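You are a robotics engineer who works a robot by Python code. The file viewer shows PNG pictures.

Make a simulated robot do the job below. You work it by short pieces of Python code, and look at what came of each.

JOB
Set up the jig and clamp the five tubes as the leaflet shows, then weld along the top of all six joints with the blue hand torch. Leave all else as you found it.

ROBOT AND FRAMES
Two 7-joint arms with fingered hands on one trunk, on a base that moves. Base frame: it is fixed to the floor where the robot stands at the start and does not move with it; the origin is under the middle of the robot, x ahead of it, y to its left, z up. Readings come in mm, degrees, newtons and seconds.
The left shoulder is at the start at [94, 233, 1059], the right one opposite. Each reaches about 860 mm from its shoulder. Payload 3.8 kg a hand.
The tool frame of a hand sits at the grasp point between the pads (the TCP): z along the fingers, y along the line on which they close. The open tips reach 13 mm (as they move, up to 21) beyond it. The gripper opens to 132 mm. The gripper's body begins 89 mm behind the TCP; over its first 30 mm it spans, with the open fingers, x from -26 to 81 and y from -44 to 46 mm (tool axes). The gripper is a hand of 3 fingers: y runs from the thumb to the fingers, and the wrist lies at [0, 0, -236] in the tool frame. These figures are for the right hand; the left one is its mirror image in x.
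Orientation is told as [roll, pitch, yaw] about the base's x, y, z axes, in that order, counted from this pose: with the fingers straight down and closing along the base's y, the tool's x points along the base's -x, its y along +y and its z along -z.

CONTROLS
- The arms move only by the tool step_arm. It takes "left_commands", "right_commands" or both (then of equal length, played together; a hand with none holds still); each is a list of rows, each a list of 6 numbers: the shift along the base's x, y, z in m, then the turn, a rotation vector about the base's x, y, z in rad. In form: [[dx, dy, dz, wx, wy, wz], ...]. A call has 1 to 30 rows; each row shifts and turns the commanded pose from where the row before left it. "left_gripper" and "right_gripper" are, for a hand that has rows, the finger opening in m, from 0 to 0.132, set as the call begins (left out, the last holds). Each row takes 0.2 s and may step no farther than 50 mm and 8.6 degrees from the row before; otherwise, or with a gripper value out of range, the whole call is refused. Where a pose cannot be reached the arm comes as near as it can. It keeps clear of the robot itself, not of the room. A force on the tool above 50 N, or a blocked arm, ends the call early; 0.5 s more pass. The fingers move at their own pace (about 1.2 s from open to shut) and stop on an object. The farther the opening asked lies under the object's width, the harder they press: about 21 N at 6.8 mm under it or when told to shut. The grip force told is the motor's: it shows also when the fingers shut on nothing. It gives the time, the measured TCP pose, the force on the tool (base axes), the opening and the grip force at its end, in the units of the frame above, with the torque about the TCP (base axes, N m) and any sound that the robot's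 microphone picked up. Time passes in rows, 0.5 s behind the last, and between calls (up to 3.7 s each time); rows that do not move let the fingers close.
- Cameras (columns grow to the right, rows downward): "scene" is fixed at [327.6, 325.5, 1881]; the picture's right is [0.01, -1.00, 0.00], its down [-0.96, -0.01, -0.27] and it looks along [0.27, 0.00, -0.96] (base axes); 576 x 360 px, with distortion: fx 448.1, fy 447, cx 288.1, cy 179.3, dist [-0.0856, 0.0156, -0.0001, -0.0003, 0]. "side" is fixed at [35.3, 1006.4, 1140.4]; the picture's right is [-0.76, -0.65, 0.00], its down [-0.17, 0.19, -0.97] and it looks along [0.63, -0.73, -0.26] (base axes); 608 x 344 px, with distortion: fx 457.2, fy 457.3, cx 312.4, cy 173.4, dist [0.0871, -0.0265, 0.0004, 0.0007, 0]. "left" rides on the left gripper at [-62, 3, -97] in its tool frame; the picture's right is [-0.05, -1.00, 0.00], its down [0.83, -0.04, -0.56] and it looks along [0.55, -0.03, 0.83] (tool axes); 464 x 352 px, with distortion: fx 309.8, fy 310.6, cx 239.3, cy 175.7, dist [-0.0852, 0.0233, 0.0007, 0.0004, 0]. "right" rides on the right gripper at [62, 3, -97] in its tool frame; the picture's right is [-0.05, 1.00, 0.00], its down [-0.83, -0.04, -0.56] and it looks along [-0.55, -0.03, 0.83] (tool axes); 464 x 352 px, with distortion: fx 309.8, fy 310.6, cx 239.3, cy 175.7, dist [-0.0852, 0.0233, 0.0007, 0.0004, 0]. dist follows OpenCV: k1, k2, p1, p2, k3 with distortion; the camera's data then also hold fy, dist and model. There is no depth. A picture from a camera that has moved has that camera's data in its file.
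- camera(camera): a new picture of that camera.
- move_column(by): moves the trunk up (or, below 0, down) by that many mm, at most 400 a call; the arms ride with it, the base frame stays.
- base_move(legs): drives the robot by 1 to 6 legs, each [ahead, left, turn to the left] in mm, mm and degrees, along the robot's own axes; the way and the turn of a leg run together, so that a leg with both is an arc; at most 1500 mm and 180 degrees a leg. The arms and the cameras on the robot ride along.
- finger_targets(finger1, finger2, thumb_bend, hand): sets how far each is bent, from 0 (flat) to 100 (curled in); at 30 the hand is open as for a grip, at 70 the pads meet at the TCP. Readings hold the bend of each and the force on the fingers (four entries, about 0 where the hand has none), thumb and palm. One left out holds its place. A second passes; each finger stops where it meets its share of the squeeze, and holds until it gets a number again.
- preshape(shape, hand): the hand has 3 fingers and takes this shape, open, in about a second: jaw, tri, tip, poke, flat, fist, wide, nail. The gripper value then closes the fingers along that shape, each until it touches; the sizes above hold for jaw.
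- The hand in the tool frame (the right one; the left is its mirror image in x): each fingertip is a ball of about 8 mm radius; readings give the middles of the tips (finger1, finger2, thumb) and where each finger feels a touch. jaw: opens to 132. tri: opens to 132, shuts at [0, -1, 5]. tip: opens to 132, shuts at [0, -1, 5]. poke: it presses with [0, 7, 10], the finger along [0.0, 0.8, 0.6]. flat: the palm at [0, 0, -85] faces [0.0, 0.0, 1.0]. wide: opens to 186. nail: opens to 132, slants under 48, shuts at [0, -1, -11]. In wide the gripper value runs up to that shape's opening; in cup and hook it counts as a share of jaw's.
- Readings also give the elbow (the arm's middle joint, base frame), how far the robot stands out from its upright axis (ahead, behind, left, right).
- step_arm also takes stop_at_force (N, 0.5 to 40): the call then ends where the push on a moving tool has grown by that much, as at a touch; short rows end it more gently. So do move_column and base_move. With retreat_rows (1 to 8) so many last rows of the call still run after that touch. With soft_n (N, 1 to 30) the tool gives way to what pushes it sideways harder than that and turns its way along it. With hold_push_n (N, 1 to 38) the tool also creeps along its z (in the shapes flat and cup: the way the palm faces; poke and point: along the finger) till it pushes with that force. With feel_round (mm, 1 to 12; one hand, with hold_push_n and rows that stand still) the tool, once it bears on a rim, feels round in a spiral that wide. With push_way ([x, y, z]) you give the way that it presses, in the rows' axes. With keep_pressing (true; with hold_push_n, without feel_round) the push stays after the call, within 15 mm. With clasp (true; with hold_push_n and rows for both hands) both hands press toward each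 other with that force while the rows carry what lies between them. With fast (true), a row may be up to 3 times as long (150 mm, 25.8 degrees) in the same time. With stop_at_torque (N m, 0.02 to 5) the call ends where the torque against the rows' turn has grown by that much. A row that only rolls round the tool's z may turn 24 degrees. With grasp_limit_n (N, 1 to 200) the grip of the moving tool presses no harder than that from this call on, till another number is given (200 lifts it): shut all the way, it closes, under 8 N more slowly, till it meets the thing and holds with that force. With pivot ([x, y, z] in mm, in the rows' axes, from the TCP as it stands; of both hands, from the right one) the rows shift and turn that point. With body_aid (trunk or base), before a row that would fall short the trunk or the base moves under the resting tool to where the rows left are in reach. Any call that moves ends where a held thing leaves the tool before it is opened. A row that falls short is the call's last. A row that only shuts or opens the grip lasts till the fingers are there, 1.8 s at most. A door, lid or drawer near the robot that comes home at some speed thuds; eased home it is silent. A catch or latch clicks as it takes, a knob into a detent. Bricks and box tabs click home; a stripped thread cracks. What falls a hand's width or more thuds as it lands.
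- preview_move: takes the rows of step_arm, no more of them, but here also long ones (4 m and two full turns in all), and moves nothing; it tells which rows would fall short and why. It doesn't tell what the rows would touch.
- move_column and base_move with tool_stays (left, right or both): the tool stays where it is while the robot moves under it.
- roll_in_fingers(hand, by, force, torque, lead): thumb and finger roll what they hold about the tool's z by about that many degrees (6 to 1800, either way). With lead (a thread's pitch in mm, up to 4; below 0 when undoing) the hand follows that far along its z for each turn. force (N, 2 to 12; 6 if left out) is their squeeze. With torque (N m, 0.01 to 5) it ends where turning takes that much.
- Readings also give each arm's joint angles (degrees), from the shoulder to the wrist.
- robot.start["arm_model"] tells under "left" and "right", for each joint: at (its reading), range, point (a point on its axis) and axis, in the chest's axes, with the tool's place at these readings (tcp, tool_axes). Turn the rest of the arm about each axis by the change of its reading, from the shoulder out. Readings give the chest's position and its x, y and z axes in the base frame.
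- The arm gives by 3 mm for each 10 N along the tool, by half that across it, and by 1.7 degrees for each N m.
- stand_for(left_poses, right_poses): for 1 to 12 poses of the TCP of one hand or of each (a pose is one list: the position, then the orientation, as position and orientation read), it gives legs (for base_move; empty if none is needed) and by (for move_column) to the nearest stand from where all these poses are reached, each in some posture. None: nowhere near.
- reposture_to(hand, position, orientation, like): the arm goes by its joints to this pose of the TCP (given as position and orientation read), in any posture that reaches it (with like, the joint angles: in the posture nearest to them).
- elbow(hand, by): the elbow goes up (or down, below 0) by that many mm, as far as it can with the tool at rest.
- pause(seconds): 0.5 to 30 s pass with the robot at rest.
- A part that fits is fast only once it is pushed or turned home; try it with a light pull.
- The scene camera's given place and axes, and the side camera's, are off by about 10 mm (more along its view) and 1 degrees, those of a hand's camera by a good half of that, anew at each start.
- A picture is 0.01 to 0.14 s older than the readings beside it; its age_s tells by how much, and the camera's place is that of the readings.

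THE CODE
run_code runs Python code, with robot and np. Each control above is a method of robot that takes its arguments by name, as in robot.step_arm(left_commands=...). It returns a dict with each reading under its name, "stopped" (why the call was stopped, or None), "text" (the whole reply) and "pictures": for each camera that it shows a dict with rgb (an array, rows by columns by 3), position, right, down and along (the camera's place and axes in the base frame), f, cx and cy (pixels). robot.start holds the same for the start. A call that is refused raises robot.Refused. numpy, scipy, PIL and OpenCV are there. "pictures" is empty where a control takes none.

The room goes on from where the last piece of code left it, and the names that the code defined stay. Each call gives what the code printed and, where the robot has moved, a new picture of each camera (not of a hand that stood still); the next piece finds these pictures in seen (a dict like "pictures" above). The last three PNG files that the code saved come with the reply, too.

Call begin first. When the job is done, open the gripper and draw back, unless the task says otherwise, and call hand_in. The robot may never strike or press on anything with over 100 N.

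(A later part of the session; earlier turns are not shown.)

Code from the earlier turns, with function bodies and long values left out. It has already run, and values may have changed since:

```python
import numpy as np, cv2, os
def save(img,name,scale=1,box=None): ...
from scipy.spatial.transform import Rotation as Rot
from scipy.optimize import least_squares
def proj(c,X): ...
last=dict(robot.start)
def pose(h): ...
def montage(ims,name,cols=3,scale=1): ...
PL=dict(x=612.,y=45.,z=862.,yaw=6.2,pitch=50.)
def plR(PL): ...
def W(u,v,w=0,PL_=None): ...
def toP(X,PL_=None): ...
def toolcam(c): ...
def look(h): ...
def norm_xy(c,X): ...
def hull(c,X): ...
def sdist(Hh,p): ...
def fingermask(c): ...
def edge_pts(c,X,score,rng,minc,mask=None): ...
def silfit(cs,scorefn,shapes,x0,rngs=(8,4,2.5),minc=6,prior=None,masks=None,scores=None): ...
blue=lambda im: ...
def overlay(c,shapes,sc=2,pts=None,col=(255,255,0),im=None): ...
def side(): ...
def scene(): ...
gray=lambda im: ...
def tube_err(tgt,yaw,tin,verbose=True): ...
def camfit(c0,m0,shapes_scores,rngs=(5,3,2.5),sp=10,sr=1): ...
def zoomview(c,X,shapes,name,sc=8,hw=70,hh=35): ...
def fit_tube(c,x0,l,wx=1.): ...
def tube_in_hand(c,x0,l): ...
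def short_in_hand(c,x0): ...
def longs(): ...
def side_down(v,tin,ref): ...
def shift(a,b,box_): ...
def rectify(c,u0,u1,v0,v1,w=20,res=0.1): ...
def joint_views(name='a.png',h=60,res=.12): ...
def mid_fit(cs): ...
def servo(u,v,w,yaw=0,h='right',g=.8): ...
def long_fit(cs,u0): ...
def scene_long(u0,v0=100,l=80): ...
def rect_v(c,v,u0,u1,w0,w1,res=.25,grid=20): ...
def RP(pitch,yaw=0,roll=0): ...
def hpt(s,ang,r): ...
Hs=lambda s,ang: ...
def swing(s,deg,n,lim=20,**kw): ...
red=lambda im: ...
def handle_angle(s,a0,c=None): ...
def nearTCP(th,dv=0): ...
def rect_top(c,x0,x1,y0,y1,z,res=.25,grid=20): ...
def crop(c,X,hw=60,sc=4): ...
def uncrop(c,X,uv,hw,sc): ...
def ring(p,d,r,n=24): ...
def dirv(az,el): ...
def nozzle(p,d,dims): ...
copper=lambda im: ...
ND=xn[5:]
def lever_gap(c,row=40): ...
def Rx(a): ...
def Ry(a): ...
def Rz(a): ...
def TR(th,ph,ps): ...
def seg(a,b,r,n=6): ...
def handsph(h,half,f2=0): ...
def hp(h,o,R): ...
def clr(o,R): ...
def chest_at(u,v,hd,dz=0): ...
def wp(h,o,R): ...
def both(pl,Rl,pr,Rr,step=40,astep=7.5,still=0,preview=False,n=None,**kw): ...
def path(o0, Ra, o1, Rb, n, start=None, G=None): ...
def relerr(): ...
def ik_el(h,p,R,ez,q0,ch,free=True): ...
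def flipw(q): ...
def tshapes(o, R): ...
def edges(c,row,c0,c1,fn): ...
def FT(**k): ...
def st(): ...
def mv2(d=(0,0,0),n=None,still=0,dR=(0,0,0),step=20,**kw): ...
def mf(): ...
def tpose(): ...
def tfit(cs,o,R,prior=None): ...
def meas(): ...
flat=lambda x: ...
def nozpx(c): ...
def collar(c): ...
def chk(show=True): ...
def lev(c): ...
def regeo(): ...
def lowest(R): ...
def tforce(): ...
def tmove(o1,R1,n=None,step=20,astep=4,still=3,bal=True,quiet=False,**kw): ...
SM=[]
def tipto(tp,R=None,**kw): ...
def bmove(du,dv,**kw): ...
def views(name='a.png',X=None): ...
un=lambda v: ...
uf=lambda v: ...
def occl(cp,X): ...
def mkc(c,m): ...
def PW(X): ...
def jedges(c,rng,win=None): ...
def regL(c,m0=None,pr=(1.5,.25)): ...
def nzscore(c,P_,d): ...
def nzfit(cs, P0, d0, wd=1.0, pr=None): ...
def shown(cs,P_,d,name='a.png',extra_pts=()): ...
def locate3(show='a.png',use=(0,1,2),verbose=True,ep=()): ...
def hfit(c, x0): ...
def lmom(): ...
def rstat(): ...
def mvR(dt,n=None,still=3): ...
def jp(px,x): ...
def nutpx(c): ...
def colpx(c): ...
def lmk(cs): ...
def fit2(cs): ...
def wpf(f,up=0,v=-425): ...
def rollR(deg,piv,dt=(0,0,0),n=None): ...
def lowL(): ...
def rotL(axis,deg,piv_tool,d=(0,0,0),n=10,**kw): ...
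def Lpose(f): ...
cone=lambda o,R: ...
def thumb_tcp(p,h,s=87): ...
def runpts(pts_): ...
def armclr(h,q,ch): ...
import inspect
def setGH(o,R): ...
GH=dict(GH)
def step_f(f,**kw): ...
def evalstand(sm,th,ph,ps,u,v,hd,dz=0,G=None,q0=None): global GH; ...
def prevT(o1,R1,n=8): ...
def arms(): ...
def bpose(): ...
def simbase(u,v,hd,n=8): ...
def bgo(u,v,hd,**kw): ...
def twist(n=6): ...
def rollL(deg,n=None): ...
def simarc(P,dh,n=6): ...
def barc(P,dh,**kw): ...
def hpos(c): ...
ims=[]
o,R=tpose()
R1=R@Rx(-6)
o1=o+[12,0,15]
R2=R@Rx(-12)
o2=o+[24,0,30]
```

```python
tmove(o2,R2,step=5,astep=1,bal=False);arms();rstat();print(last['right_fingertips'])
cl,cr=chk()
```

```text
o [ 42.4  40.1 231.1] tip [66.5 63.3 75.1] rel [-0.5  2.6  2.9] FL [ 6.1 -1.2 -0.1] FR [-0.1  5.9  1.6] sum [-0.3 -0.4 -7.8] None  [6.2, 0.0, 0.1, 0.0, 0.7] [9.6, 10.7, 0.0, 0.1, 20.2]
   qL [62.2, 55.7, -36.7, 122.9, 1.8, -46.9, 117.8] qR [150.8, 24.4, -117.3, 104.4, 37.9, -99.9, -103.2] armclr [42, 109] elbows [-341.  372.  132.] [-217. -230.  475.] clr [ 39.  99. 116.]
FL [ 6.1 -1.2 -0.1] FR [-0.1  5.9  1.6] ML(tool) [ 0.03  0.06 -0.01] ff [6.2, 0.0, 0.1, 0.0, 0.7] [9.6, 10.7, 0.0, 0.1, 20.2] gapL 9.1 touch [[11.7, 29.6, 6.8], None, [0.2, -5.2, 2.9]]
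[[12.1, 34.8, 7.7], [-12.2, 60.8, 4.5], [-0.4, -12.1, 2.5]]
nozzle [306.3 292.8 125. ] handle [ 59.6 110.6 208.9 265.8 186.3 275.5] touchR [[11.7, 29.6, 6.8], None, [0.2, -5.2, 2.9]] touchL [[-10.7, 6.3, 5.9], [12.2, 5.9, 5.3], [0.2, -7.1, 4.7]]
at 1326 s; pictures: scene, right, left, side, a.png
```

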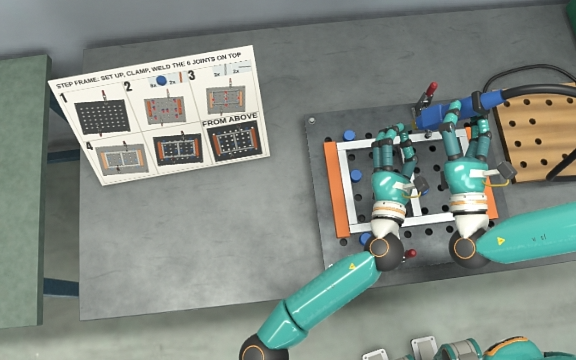

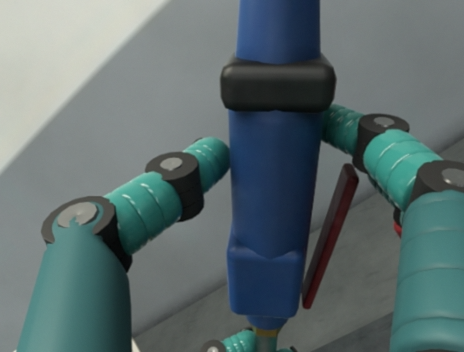

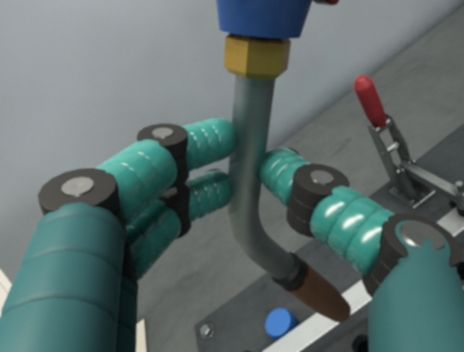

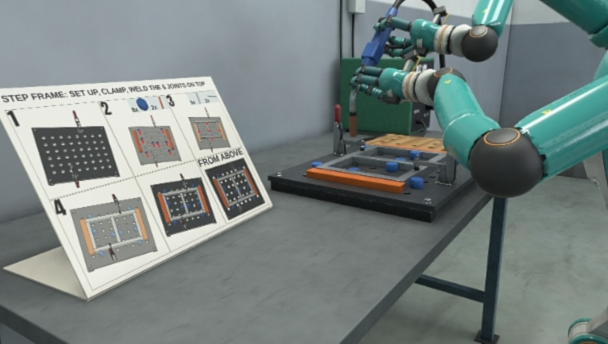

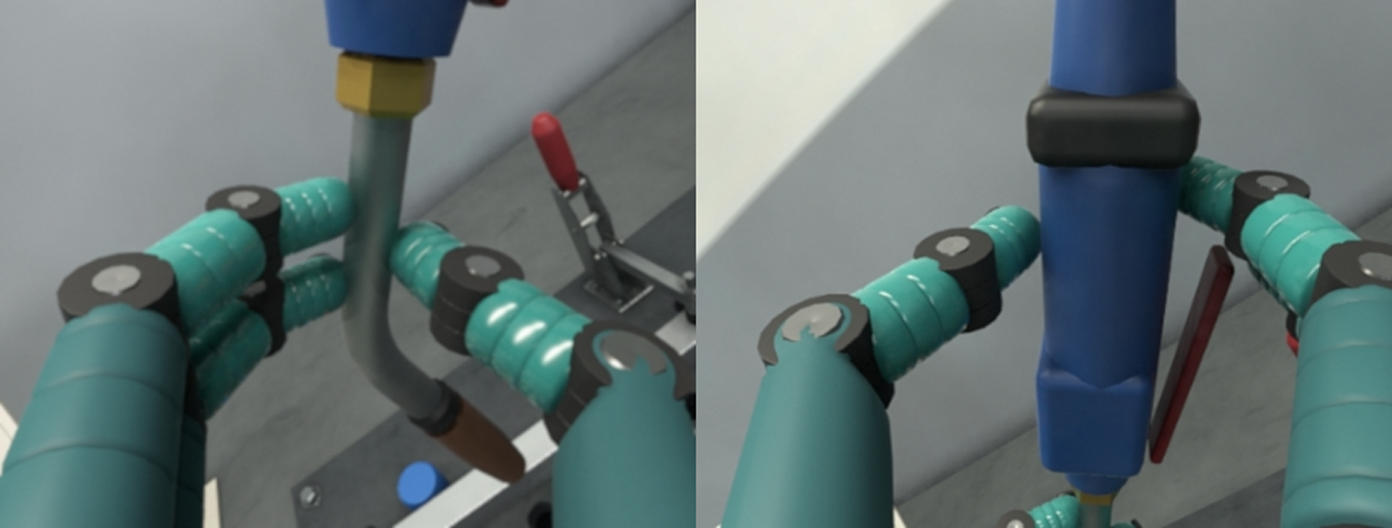

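```python
def neckR():
    pl,Rl=pose('left');pr,Rr=pose('right');return Rr.T@(pl+Rl@np.array([0,0,3.3])-pr)
def hfit2(c,x0,show=None):
    t=toolcam(c);nk=neckR();t['hand']='right'
    def sh(x):
        p=np.array([0,x[0],x[1]]);d=p-nk;d/=np.linalg.norm(d)
        return [np.vstack([ring(p-d*30,d,17.4),ring(p+d*14,d,17.4)])]
    x,e,n=silfit([t],blue,sh,x0,rngs=(10,5,2.5),minc=4,prior=lambda x:x*0)
    if show: save(overlay(t,sh(x),3),show)
    return x,round(e,2),n
print(neckR(),hfit2(cr,[10,0],'a.png'))
```

```text
[-141.331    6.922   -8.345] (array([12.178,  1.199]), np.float64(0.6), 87)
at 1326 s; pictures: a.png
```

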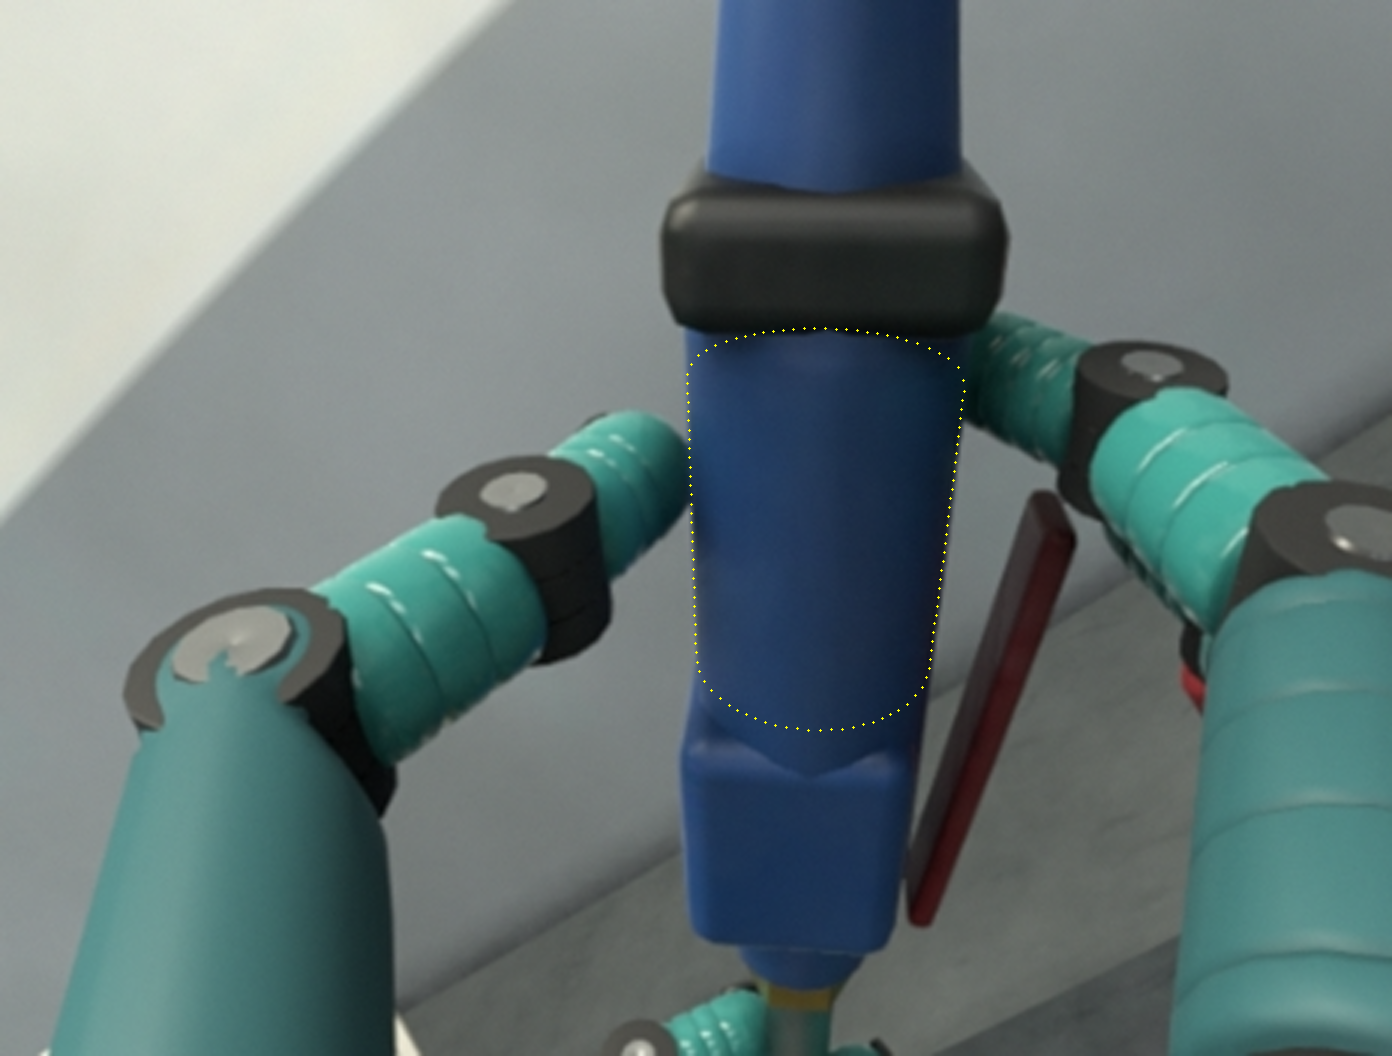

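```python
p,Rh=pose('left');print('wrist',toP(p-Rh[:,2]*236))
b=bpose();simbase(b[0],b[1]+50,b[2],n=2)
bgo(b[0],b[1]+50,b[2]);arms()
for i in range(3):
    rollL(-3);cr=look('right');print(hfit2(cr,[12,0]),last['right_fingertips'],last['right_bend'])
    if last['right_bend'][0]!=53: break
arms();cl,cr=chk()
```

```text
wrist [-177.462  133.948  209.905]
min clr L,R,torch,armL,armR [ 58.  90. 140.  58. 100.] tip end [ 66.5 113.3  75.1]
base [-554.6  -56.2    7.4] None  tip [ 66.7 115.2  74.6] FL [ 4.3 -0.7  0. ] FR [1.6 5.6 1.8] sum [-0.7 -0.5 -7.8] [6.2, 0.0, 0.1, 0.1, 1.1] [9.0, 11.0, 0.1, 0.1, 20.3]
   qL [62.3, 55.9, -36.6, 122.8, 2.1, -46.9, 117.7] qR [150.7, 24.5, -117.3, 104.6, 38.0, -100.1, -102.9] armclr [77, 100] elbows [-340.  425.  129.] [-216. -180.  472.] clr [ 80.  90. 159.]
FL [ 4.2 -0.4 -0.1] FR [1.8 5.6 1.5] ML(tool) [ 0.04 -0.01  0.06] ff [5.9, 0.0, 0.0, 0.1, 0.6] [8.9, 11.1, 0.1, 0.0, 20.3] gapL 9.1 touch [[12.5, 29.7, 6.0], None, [0.3, -5.1, 1.4]]
(array([12.093, -0.311]), np.float64(0.73), 86) [[12.1, 34.8, 7.7], [-12.2, 60.8, 4.5], [-0.4, -12.1, 2.5]] [53.0, 38.0, 66.0]
!! stopped in row 6 (right hand): the held thing left the tool; the commanded pose is now the measured one stopped in row 6 (right hand): the held thing left the tool; the commanded pose is now the measured one
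FL [ 4.4 -0.3 -0.2] FR [1.6 5.5 1.4] ML(tool) [ 0.04 -0.09  0.14] ff [5.2, 0.0, 0.1, 0.0, 0.0] [9.0, 10.5, 0.0, 0.0, 21.7] gapL 9.1 touch [[12.4, 39.3, -24.4], None, None]
(array([12.,  0.]), np.float64(0.0), 2) [[12.3, 28.0, 6.4], [-12.2, 60.8, 4.5], [0.2, -14.0, 4.2]] [57.0, 38.0, 67.0]
   qL [59.5, 50.2, -35.7, 123.0, -8.1, -51.0, 118.7] qR [150.6, 24.5, -117.3, 104.8, 37.7, -100.3, -102.6] armclr [58, 99] elbows [-339.  405.  102.] [-218. -180.  473.] clr [ 56.  89. 160.]
nozzle [298.1 342.9 583. ] handle [ 69.9 126.7 197.5 296.1 191.1 273.4] touchR [[12.4, 39.3, -24.4], None, None] touchL [[-11.4, 5.3, 2.9], [11.8, 7.1, 6.5], [-0.2, -8.2, 4.8]]
at 1331 s; pictures: scene, right, left, side, a.png
```

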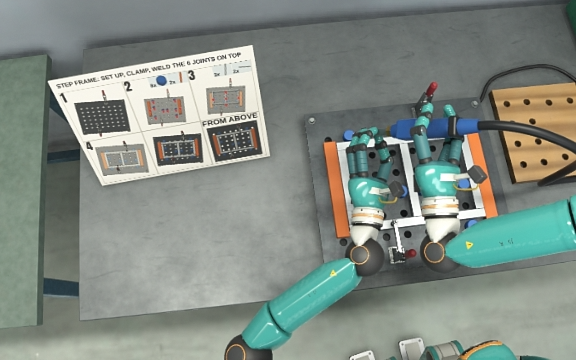

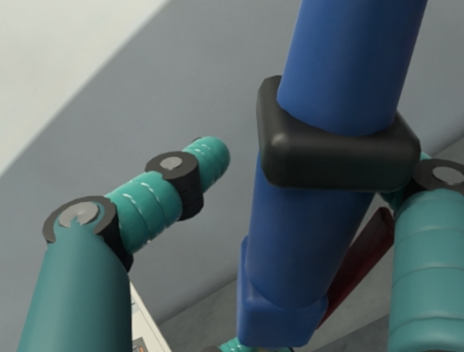

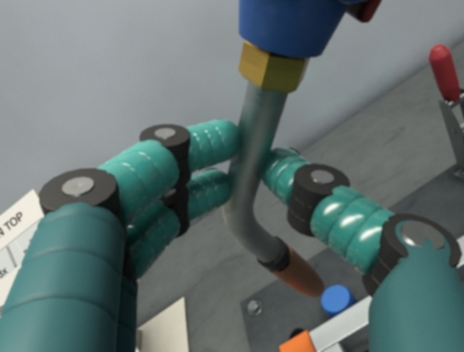

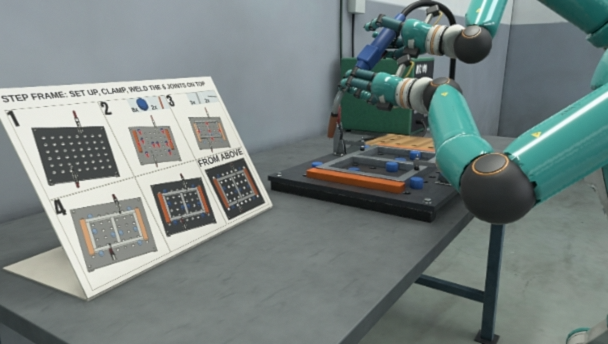

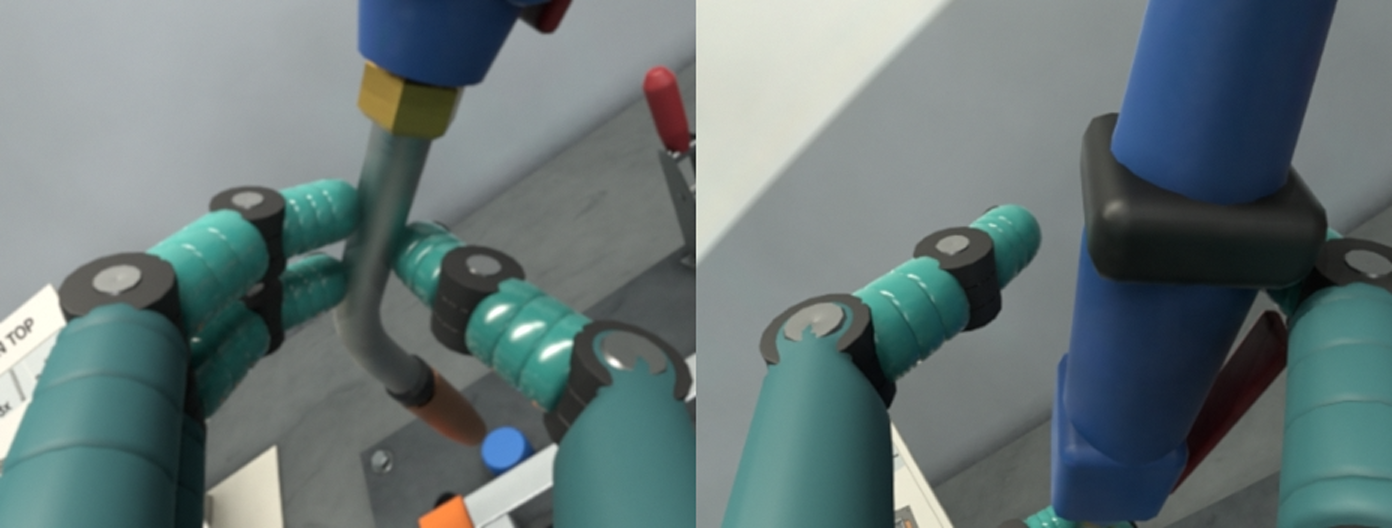

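```python
print(hfit2(cr,[22,-26],'b.png'),neckR())
mvR([0,-6,9],n=6);cr=look('right');print(hfit2(cr,[22,-26]),neckR(),last['right_fingertips'])
cl,cr=chk()
```

```text
(array([ 20.386, -28.353]), np.float64(0.09), 70) [-144.011    5.208   -9.477]
FL [ 5.2 -0.3  0. ] FR [0.4 5.7 1. ] ML(tool) [ 0.03 -0.07  0.14] ff [5.5, 0.1, 0.0, 0.0, 0.1] [8.5, 10.9, 0.0, 0.1, 20.3] gapL 9.1 touch [[11.6, 39.2, -24.4], None, None]
(array([ 20.908, -29.324]), np.float64(0.1), 64) [-143.974   10.398  -17.944] [[12.3, 28.0, 6.4], [-12.2, 60.8, 4.5], [0.2, -14.0, 4.2]]
nozzle [298.1 342.6 612. ] handle [ 82.6 123.  186.9 289.9 190.  270.2] touchR [[11.6, 39.2, -24.4], None, None] touchL [[-11.5, 4.7, 4.8], [11.9, 7.6, 5.4], [-1.5, -8.0, 5.7]]
at 1333 s; pictures: scene, right, side, b.png, a.png
```

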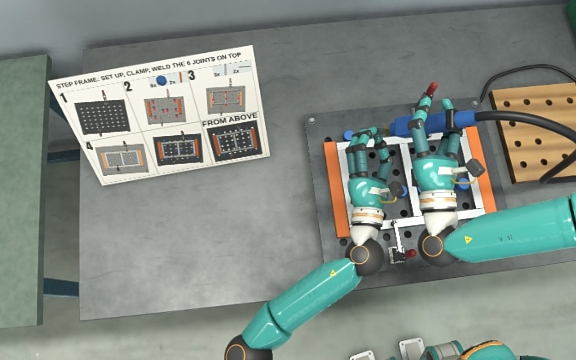

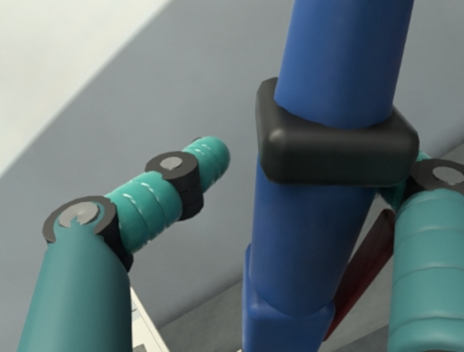

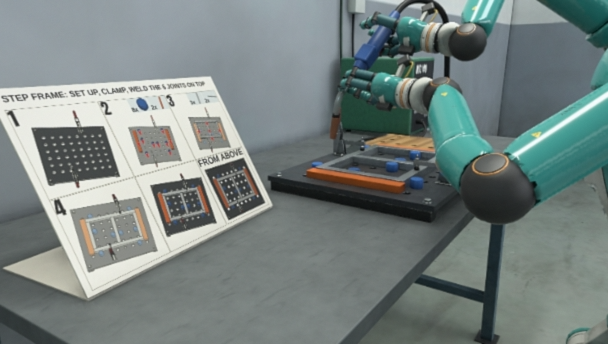

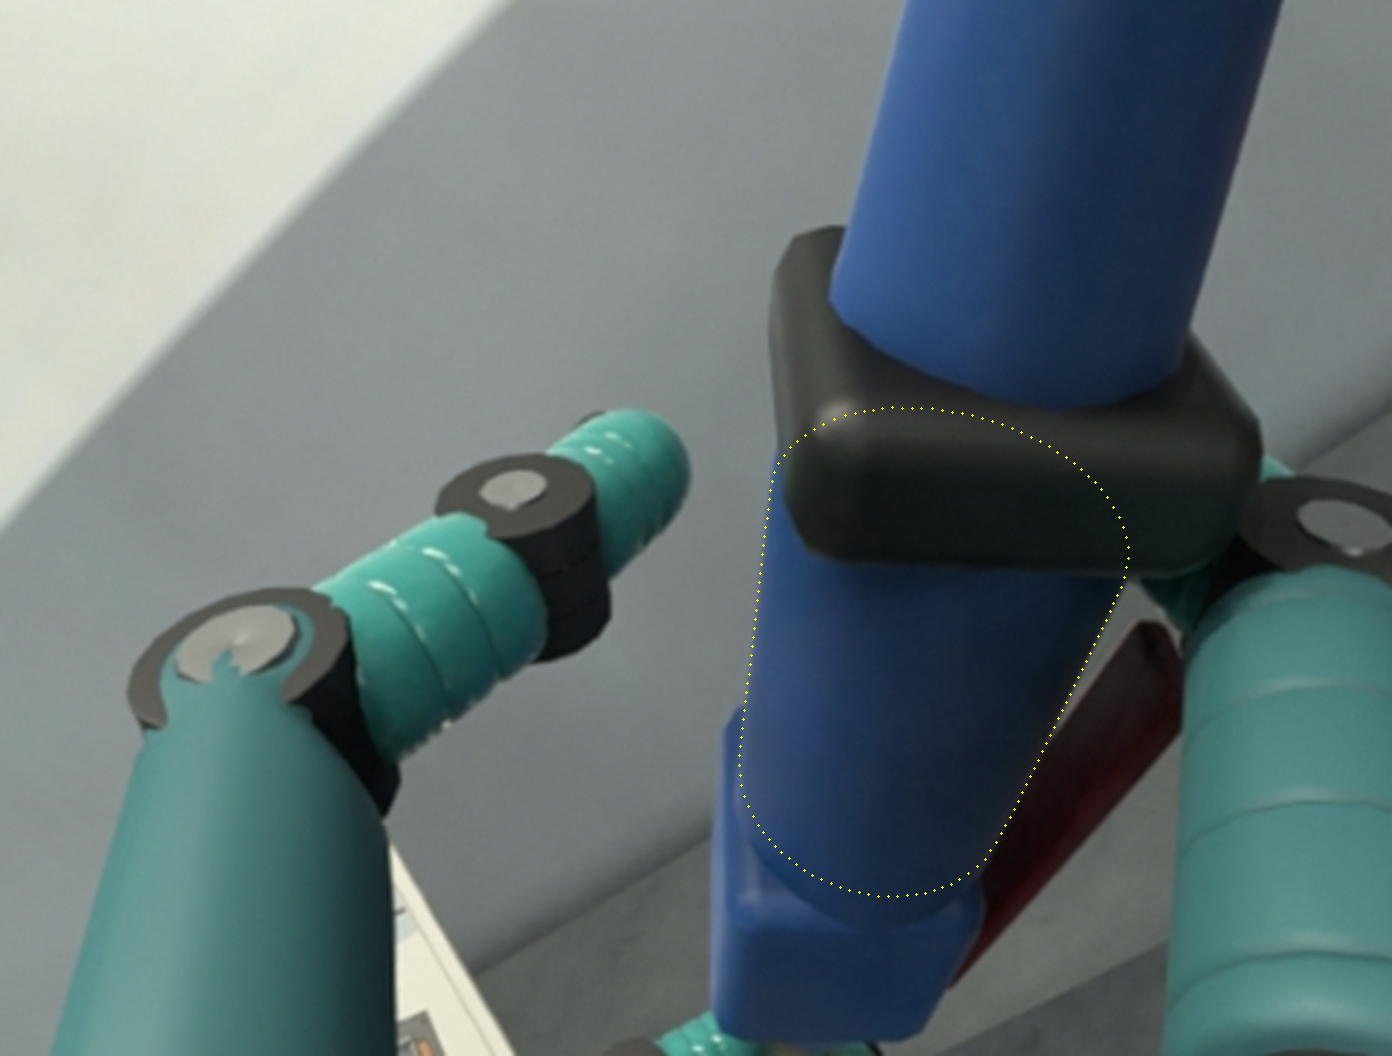

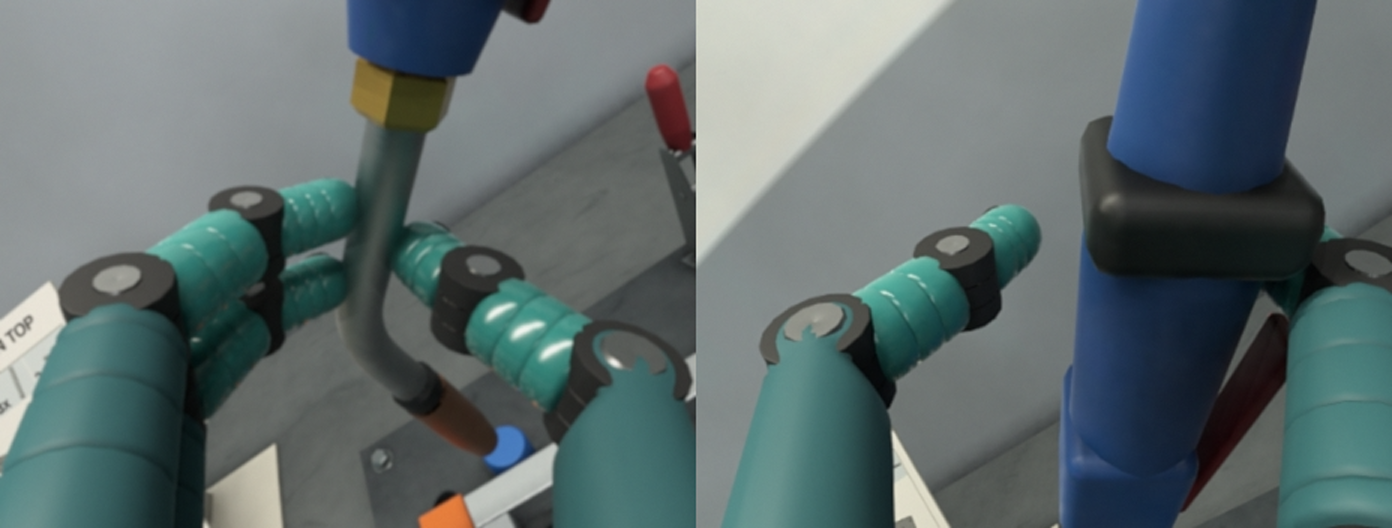

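```python
regeo();o,R=tpose();R1=R@Rx(16);o1=o+[-25,0,-5];print(clr(o1,R1));prevT(o1,R1)
tmove(o1,R1,step=5,astep=1.5,bal=False);arms();rstat()
cr=look('right');x=hfit2(cr,[21,-29]);print(x,neckR(),last['right_fingertips'])
d=neckR()[1:]-x[0];print(d)
mvR([0,d[0]*.9,d[1]*.7],n=6);cr=look('right');print(hfit2(cr,[21,-29]),neckR(),last['right_fingertips'])
cl,cr=chk()
```

```text
[-108.412   -9.948  -18.855]
[103. 131. 125.]
every row is in reach
left fingertips at the last pose, as now bent (base frame): [[635.0, 163.0, 1071.0], [639.0, 178.0, 1053.0], [628.0, 152.0, 1047.0]]
right fingertips at the last pose, as now bent (base frame): [[637.0, 52.0, 1169.0], [633.0, 41.0, 1130.0], [643.0, 93.0, 1185.0]]
o [ 20.2  92.6 226.2] tip [ 24.8 120.5  69.2] rel [-0.8  1.6  1.4] FL [ 4.9 -0.5  0.8] FR [ 0.9  6.1 -0.5] sum [-0.7 -0.9 -7.9] None  [5.8, 0.0, 0.0, 0.0, 0.0] [7.8, 11.8, 0.0, 0.0, 21.0]
   qL [63.6, 65.6, -37.5, 125.3, 17.7, -39.2, 114.1] qR [149.9, 20.5, -109.8, 94.2, 53.5, -105.5, -109.3] armclr [98, 127] elbows [-360.  454.  170.] [-218. -157.  465.] clr [102. 131. 125.]
FL [ 4.9 -0.5  0.8] FR [ 0.9  6.1 -0.5] ML(tool) [ 0.06 -0.01  0.13] ff [5.8, 0.0, 0.0, 0.0, 0.0] [7.8, 11.8, 0.0, 0.0, 21.0] gapL 9.2 touch [[11.4, 38.4, -23.0], None, None]
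(array([ 20.871, -28.409]), np.float64(0.24), 74) [-144.605    9.786  -17.754] [[12.3, 28.0, 6.4], [-12.2, 60.8, 4.5], [0.2, -14.0, 4.2]]
[-11.085  10.655]
FL [ 6.2 -1.2  0.1] FR [-0.2  6.8 -0.6] ML(tool) [ 0.07 -0.03 -0.04] ff [6.5, 0.3, 0.0, 0.0, 0.0] [9.2, 10.7, 0.0, 0.1, 19.8] gapL 9.1 touch [[11.7, 38.1, -21.3], None, None]
(array([ 21.903, -28.783]), np.float64(0.23), 79) [-146.193   18.569  -25.727] [[11.7, 29.7, 6.1], [-12.2, 60.8, 4.5], [0.2, -14.0, 4.2]]
nozzle [ 281.1  326.3 2077. ] handle [ 76.9 131.7 211.  278.7 193.4 272.7] touchR [[11.7, 38.1, -21.3], None, None] touchL [[-11.6, 5.8, 5.1], [12.0, 6.1, 6.4], [0.4, -8.1, 4.4]]
at 1338 s; pictures: scene, right, left, side, a.png
```

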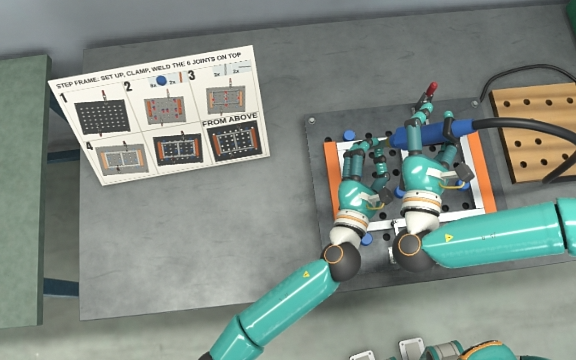

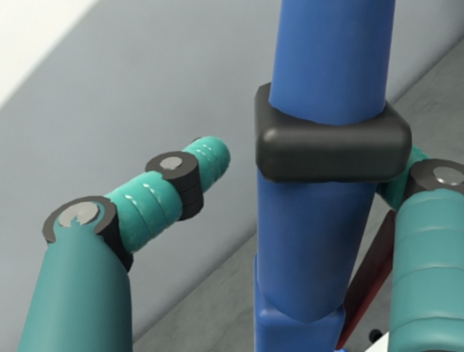

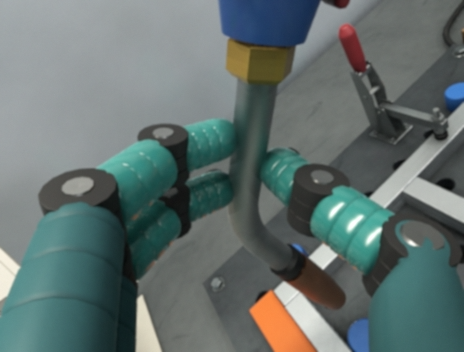

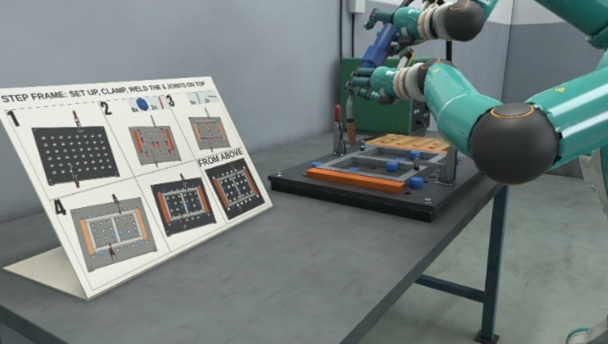

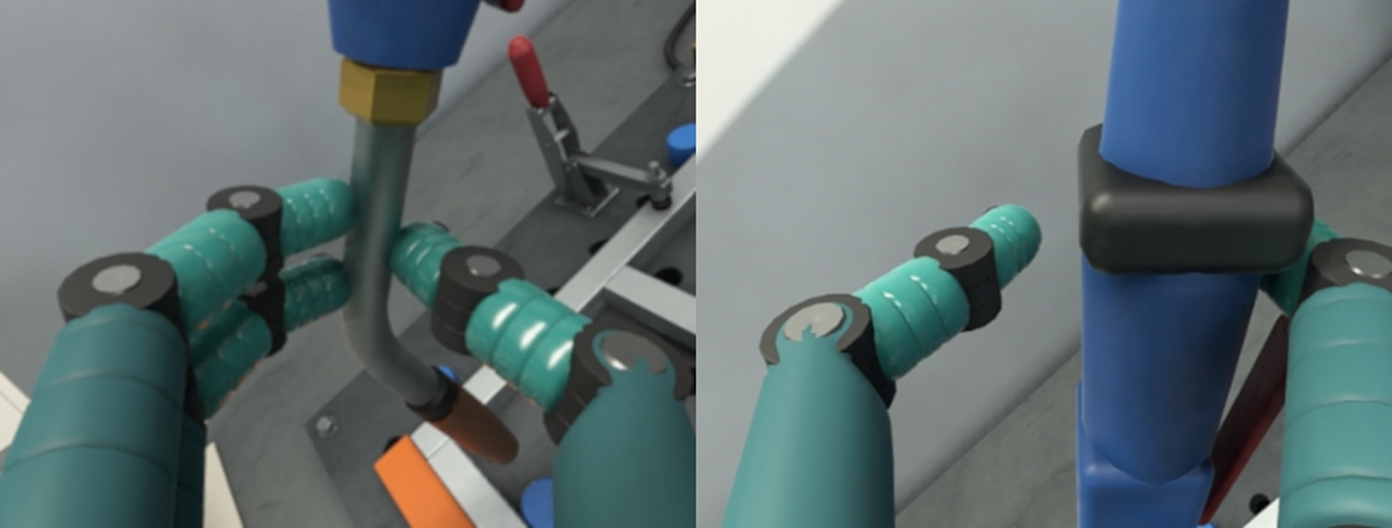

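```python
HC=np.array([21.9,-28.8]);NK=np.array([0,-.5,3.3])
def frame(roll,a=35.6,hc=None):
    hc=HC if hc is None else hc
    (pl,Rl),(pr,Rr)=pose('left'),pose('right');n=toP(pl+Rl@NK);h=toP(pr+Rr@np.array([0,*hc]))
    x=(n-h)/np.linalg.norm(n-h);z=-(plR(PL).T@Rl[:,2]);z=z-x*(x@z);z/=np.linalg.norm(z)
    R=np.c_[x,np.cross(z,x),z]@Rx(roll);return n-a*x,R
TIP0=np.array([142.7,71.3,0]);nd0=np.array([.713,.701,0]);nd0/=np.linalg.norm(nd0)
cs=[look('left'),scene(),side()]
ims=[]
for c,sc,hw in zip(cs,(4,10,10),(60,24,24)):
    o,R=frame(-5);u=proj(c,W(*(o+R@(TIP0-20*nd0)))).astype(int);H,Wd=c['rgb'].shape[:2];u=np.clip(u,hw,[Wd-hw,H-hw]);im=None
    for rl,col in((-15,(255,0,0)),(-5,(255,255,0)),(5,(0,255,255))):
        o,R=frame(rl);im=overlay(c,[PW(nozzle(o+R@(TIP0-8*nd0),R@nd0,ND))],sc,col=col,im=im)
    ims.append(im[sc*(u[1]-hw):sc*(u[1]+hw),sc*(u[0]-hw):sc*(u[0]+hw)])
montage(ims,'a.png',3)
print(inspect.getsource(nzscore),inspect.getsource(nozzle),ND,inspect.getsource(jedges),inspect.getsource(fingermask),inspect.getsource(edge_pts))
```

```text
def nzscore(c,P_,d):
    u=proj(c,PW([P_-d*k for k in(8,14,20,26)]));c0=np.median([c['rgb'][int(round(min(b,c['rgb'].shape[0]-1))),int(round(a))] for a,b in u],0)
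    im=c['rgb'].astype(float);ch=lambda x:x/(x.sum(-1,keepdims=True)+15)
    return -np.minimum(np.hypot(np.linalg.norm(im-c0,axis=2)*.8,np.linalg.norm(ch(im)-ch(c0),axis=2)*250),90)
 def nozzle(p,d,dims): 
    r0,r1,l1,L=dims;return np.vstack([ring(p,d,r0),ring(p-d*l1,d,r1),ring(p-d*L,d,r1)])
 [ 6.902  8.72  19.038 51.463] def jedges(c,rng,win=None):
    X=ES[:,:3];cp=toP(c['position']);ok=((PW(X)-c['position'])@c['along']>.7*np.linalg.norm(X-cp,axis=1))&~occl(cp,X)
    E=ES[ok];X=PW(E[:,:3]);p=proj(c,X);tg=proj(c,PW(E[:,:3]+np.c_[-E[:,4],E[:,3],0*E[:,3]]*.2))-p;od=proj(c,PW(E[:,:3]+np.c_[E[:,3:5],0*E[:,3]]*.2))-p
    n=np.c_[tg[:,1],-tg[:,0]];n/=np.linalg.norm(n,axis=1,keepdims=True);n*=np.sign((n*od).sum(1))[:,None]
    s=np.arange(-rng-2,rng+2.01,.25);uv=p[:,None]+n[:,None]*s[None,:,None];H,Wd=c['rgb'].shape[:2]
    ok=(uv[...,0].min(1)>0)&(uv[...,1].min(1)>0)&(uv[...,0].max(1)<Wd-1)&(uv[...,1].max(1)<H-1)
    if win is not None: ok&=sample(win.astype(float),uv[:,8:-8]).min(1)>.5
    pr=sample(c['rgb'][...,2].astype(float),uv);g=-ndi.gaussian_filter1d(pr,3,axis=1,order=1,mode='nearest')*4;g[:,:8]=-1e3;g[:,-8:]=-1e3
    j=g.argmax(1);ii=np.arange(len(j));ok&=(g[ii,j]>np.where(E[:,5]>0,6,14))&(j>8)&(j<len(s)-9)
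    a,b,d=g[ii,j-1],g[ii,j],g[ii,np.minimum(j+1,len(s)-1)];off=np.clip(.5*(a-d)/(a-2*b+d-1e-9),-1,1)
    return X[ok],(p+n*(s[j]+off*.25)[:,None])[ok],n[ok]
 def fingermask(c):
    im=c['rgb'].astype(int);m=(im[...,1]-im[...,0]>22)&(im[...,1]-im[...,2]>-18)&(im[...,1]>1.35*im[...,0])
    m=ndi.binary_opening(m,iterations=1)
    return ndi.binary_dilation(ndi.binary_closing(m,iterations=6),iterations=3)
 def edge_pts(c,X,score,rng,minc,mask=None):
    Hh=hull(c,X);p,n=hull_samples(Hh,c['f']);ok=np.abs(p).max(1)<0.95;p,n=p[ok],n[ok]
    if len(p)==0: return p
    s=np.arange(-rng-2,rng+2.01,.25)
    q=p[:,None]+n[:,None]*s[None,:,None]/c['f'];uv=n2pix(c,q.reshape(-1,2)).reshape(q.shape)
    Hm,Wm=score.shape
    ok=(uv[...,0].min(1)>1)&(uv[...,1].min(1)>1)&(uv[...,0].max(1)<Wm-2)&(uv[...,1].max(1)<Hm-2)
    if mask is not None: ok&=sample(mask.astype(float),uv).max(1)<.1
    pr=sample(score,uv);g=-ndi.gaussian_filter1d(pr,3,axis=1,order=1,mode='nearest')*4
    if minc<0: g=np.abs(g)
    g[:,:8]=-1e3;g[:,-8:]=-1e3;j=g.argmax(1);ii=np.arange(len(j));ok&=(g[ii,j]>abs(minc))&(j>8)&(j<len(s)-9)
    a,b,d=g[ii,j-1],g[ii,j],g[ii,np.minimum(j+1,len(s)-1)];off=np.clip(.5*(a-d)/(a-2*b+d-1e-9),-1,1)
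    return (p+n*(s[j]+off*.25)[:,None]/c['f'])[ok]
at 1338 s; pictures: a.png
```

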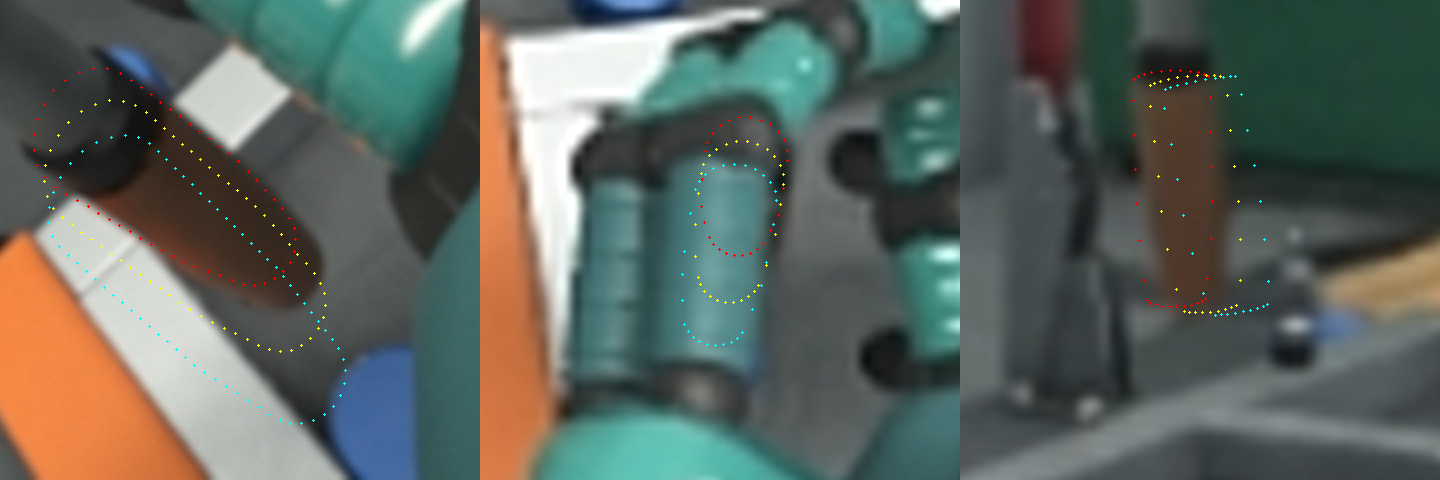

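```python
def fitroll(cs,x0=(-12,35.6),hc=None):
    x=np.array(x0,float);mks=[fingermask(c) if 'hand' in c else None for c in cs]
    def pd(x):
        o,R=frame(x[0],x[1],hc);return o+R@(TIP0-8*nd0),R@nd0
    for rng in(6,3.5,2):
        P_,d=pd(x);E=[]
        for c,mk in zip(cs,mks):
            e=edge_pts(c,PW(nozzle(P_,d,ND)),nzscore(c,P_,d),rng if 'hand' in c else rng/2.5+.5,5,mk)
            if len(e):
                a,b=norm_xy(c,PW([P_,P_-d*51]));t=((e-a)@(b-a))/((b-a)@(b-a));e=e[t<.8]
            E.append(e)
        def f(x):
            X=PW(nozzle(*pd(x),ND));return np.concatenate([sdist(hull(c,X),e)*c['f'] for c,e in zip(cs,E) if len(e)]+[[(x[1]-35.6)*.2]])
        s=least_squares(f,x,loss='cauchy',f_scale=.5);x=s.x
    return x,np.median(np.abs(s.fun)),[len(e) for e in E]
x,e,n=fitroll(cs[:1]);print(x,e,n);print(fitroll([cs[0],cs[2]]))
o,R=frame(*x);setGH(o,R);TIP=TIP0.copy();nd=nd0.copy()
def angs(R):
    s=least_squares(lambda a:Rot.from_matrix(TR(*a)@R.T).as_rotvec(),[54,10,-20]);return s.x.round(1)
print(GH,angs(R),o+R@TIP)
for i,sm in enumerate(SM):
    print('seam',i)
    for th,ph in((54,12),(58,16),(58,24)):
        row=[]
        for ps in(-50,-35,-20,-5,10,25):
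            R_=TR(th,ph,ps);o_=np.array([*sm,21.5])-R_@TIP
            row.append(int(np.min([clr(o_+[0,dv,0],R_) for dv in(-10,0,10)])))
        print('   ',th,ph,row)
```

```text
[-8.8   39.354] 0.750820469091292 [52]
(array([-11.694,  37.674]), np.float64(0.42282750662033153), [43, 25])
{'left': (array([39.27 , -0.998,  3.184]), array([[ 0.999,  0.036,  0.031],
       [ 0.031, -0.988,  0.153],
       [ 0.036, -0.152, -0.988]])), 'right': (array([-105.876,  -22.167,  -28.577]), array([[-1.   , -0.019,  0.02 ],
       [-0.02 ,  1.   , -0.009],
       [-0.02 , -0.01 , -1.   ]]))} [ 51.9   0.9 -19.6] [ 28.453 122.945  71.495]
seam 0
    54 12 [60, 51, 45, 41, 26, 12]
    58 16 [62, 58, 55, 53, 40, 25]
    58 24 [60, 61, 63, 64, 55, 43]
seam 1
    54 12 [6, -1, 5, 13, 27, 26]
    58 16 [19, 11, 9, 13, 26, 23]
    58 24 [37, 29, 25, 25, 29, 23]
seam 2
    54 12 [28, 58, 99, 131, 147, 147]
    58 16 [38, 58, 94, 123, 139, 136]
    58 24 [70, 82, 106, 130, 145, 137]
seam 3
    54 12 [147, 125, 112, 98, 63, 51]
    58 16 [131, 115, 109, 109, 83, 68]
    58 24 [101, 86, 85, 96, 113, 106]
seam 4
    54 12 [30, 32, 34, 35, 36, 36]
    58 16 [30, 33, 34, 36, 37, 38]
    58 24 [23, 22, 28, 25, 32, 38]
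seam 5
    54 12 [53, 57, 58, 55, 52, 50]
    58 16 [43, 44, 48, 50, 48, 45]
    58 24 [47, 38, 38, 36, 39, 37]
at 1338 s; pictures: none, as the robot has not moved
```

```python
o,R=frame(-11,37.5);setGH(o,R);print(angs(R),o+R@TIP)
R1=TR(58,14,-18);tp=np.array([45,60,66.]);o1=tp-R1@TIP;print(clr(o1,R1));prevT(o1,R1)
tmove(o1,R1,step=8,astep=1.5);arms();twist(4);rstat()
cl,cr=chk();print(hfit2(cr,[21,-28]),neckR(),last['right_fingertips'])
```

```text
[ 51.9  -0.4 -17.8] [ 31.407 123.152  70.024]
[114. 143. 116.]
every row is in reach
left fingertips at the last pose, as now bent (base frame): [[696.0, 111.0, 1062.0], [692.0, 124.0, 1043.0], [682.0, 99.0, 1042.0]]
right fingertips at the last pose, as now bent (base frame): [[733.0, 11.0, 1165.0], [719.0, -2.0, 1130.0], [743.0, 53.0, 1177.0]]
o [ 77.1  33.7 220.3] tip [45.6 61.  66.4] rel [ 0.7 -4.5 -0.5] FL [ 5.7 -1.3 -0.1] FR [-0.3  5.2 -1.2] sum [-0.4 -0.3 -6.7] None  [6.1, 0.0, 0.0, 0.1, 0.0] [9.0, 10.4, 0.2, 0.0, 19.7]
   qL [82.3, 55.8, -47.4, 111.9, 38.0, -49.9, 109.6] qR [145.7, 31.2, -110.0, 84.5, 57.4, -88.0, -128.7] armclr [108, 196] elbows [-283.  396.  207.] [-194. -217.  464.] clr [115. 143. 116.]
twist L,R [0.072 0.035] sum 0.107 +- 0.006
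FL [ 6.  -1.1 -0.4] FR [ 0.1  5.8 -1.6] ML(tool) [ 0.07  0.01 -0.04] ff [6.1, 0.1, 0.0, 0.0, 0.0] [9.1, 10.3, 0.1, 0.0, 19.6] gapL 9.2 touch [[11.8, 38.7, -21.9], None, None]
nozzle [316.6 285.1 442. ] handle [ 87.8 138.1 222.9 273.2 197.9 278.3] touchR [[11.8, 38.7, -21.9], None, None] touchL [[-12.0, 6.1, 4.9], [10.4, 5.8, 5.8], [0.1, -7.4, 4.1]]
(array([ 21.6  , -28.515]), np.float64(0.12), 73) [-145.798   22.169  -26.357] [[11.7, 29.7, 6.1], [-12.2, 60.8, 4.5], [0.2, -14.0, 4.2]]
at 1343 s; pictures: scene, right, left, side, a.png
```

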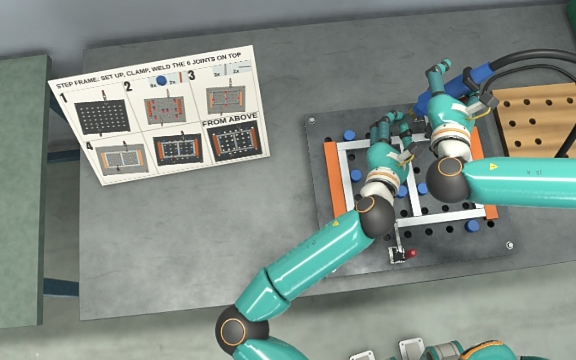

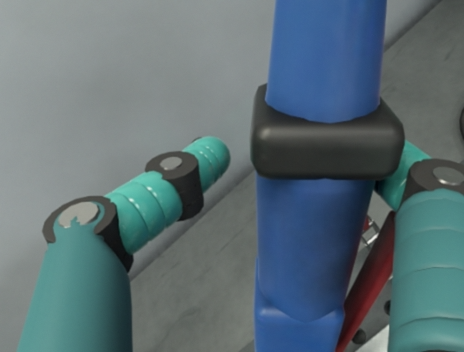

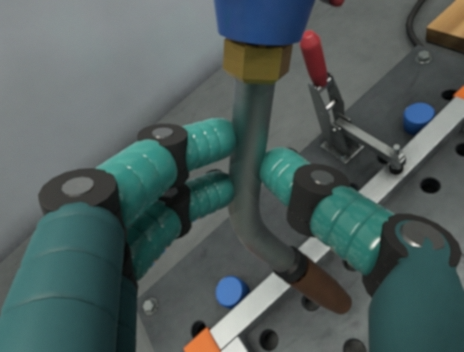

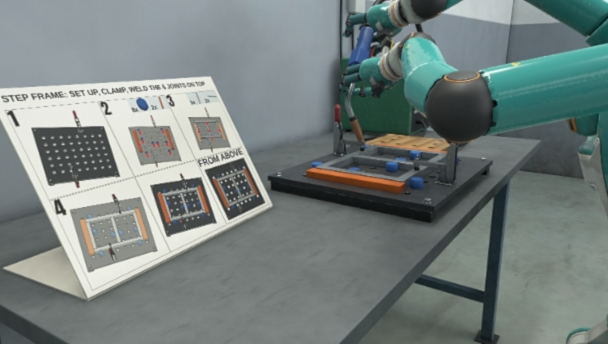

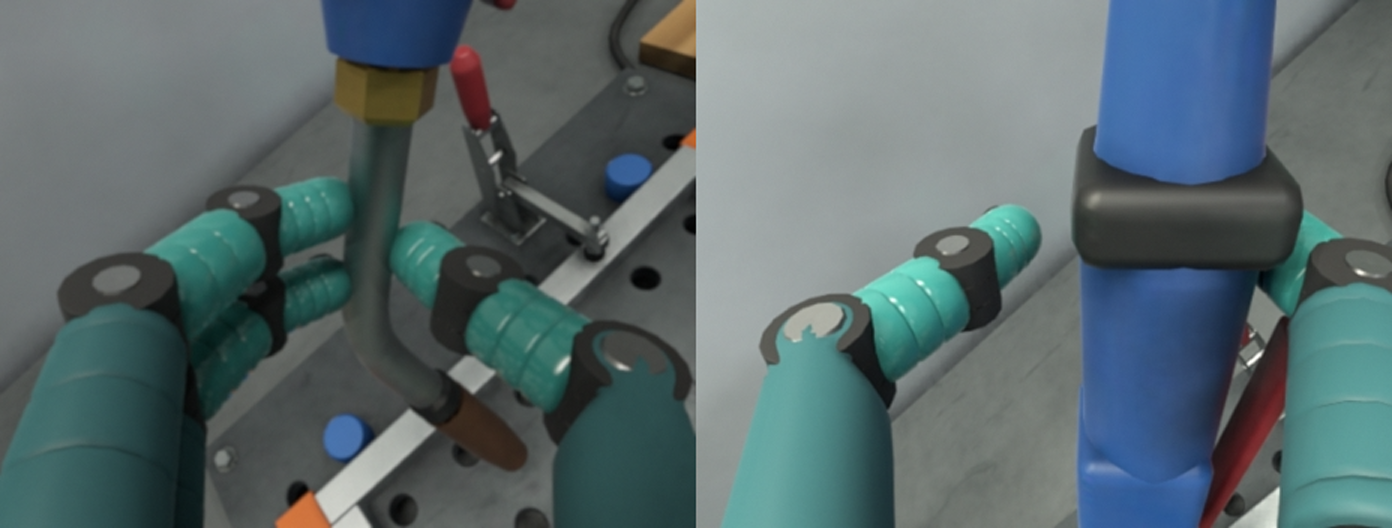

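```python
mvR([2,3,0],n=3);regeo()
def hstate(show=None):
    cr=look('right');x=hfit2(cr,HC,show);cl=look('left');y=fitroll([cl],(-11,37.5),x[0])
    print('   handle',x[0].round(1),x[1:], 'neck',neckR().round(1),'roll,a',y[0].round(1),round(y[1],2));return cl,cr
hstate()
ims=[]
for b in (43,46,49):
    r=FT(finger2=b);h=r.get('heard');print(last['right_touch']);cl,cr=hstate();ims.append(np.hstack([cl['rgb'][150:,200:400],cr['rgb'][150:,230:]]))
    if 'click' in r['text']: break
montage(ims,'a.png',3,1.4)
```

```text
FL [ 4.  -0.2 -0.1] FR [ 2.2  5.3 -1. ] ML(tool) [0.1  0.02 0.02] ff [5.9, 0.0, 0.1, 0.1, 0.1] [8.3, 10.9, 0.1, 0.1, 20.0] gapL 9.0 touch [[13.0, 39.0, -19.6], None, None]
[-110.287  -20.909  -30.639]
   handle [ 21.2 -28.1] (np.float64(0.19), 73) neck [-148.8   17.8  -26.9] roll,a [-6.9 38.1] 0.14
t 1345.9 bend [58.0, 44.0, 67.0] ff [4.9, 1.6, 0.0, 0.0, 0.0, 0.1] tips [[11.8, 27.1, 6.3], [-11.8, 51.1, 6.1], [0.2, -14.0, 4.2]] 
   FR [0.4, -3.8, -0.6] [0.13, -0.09, 0.11] FL [-0.1, 3.8, -3.3] [-0.01, 0.01, -0.04] gapL 9.0 20.9 [8.6, 10.8, 0.1, 0.1, 19.9, 0.0]
[[13.7, 38.2, -20.9], [-9.7, 50.9, -24.5], None]
   handle [ 20.  -27.9] (np.float64(0.29), 72) neck [-148.9   17.1  -26.7] roll,a [-6.6 38. ] 0.2
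t 1346.9 bend [58.0, 48.0, 67.0] ff [4.6, 2.2, 0.0, 0.0, 0.1, 0.1] tips [[11.8, 27.1, 6.3], [-12.0, 43.7, 3.7], [0.2, -14.0, 4.2]] 
   FR [-0.6, -3.9, -0.2] [0.08, -0.11, 0.1] FL [-0.6, 3.5, -2.4] [0.01, 0.07, -0.05] gapL 9.0 21.2 [8.7, 10.9, 0.0, 0.1, 20.0, 0.1]
[[12.8, 36.8, -18.6], [-11.2, 48.8, -20.5], None]
   handle [ 19.7 -28.4] (np.float64(0.28), 71) neck [-149.1   17.1  -26.9] roll,a [-5.7 38.2] 0.11
t 1347.8 bend [59.0, 51.0, 67.0] ff [4.4, 2.6, 0.0, 0.0, 0.0, 0.0] tips [[11.9, 25.7, 6.1], [-11.9, 39.4, 6.3], [0.2, -14.0, 4.2]] 
   FR [-1.0, -3.4, 0.7] [0.11, -0.13, 0.11] FL [-0.1, 3.6, -3.6] [0.01, 0.03, -0.06] gapL 9.0 21.0 [8.8, 10.8, 0.0, 0.0, 20.0, 0.0]
   heard: click
[[13.2, 36.9, -19.3], [-11.2, 45.3, -21.7], None]
   handle [ 19.3 -35.7] (np.float64(0.33), 99) neck [-149.    17.   -26.8] roll,a [-1.7 38.4] 0.23
at 1348 s; pictures: scene, right, side, a.png
```

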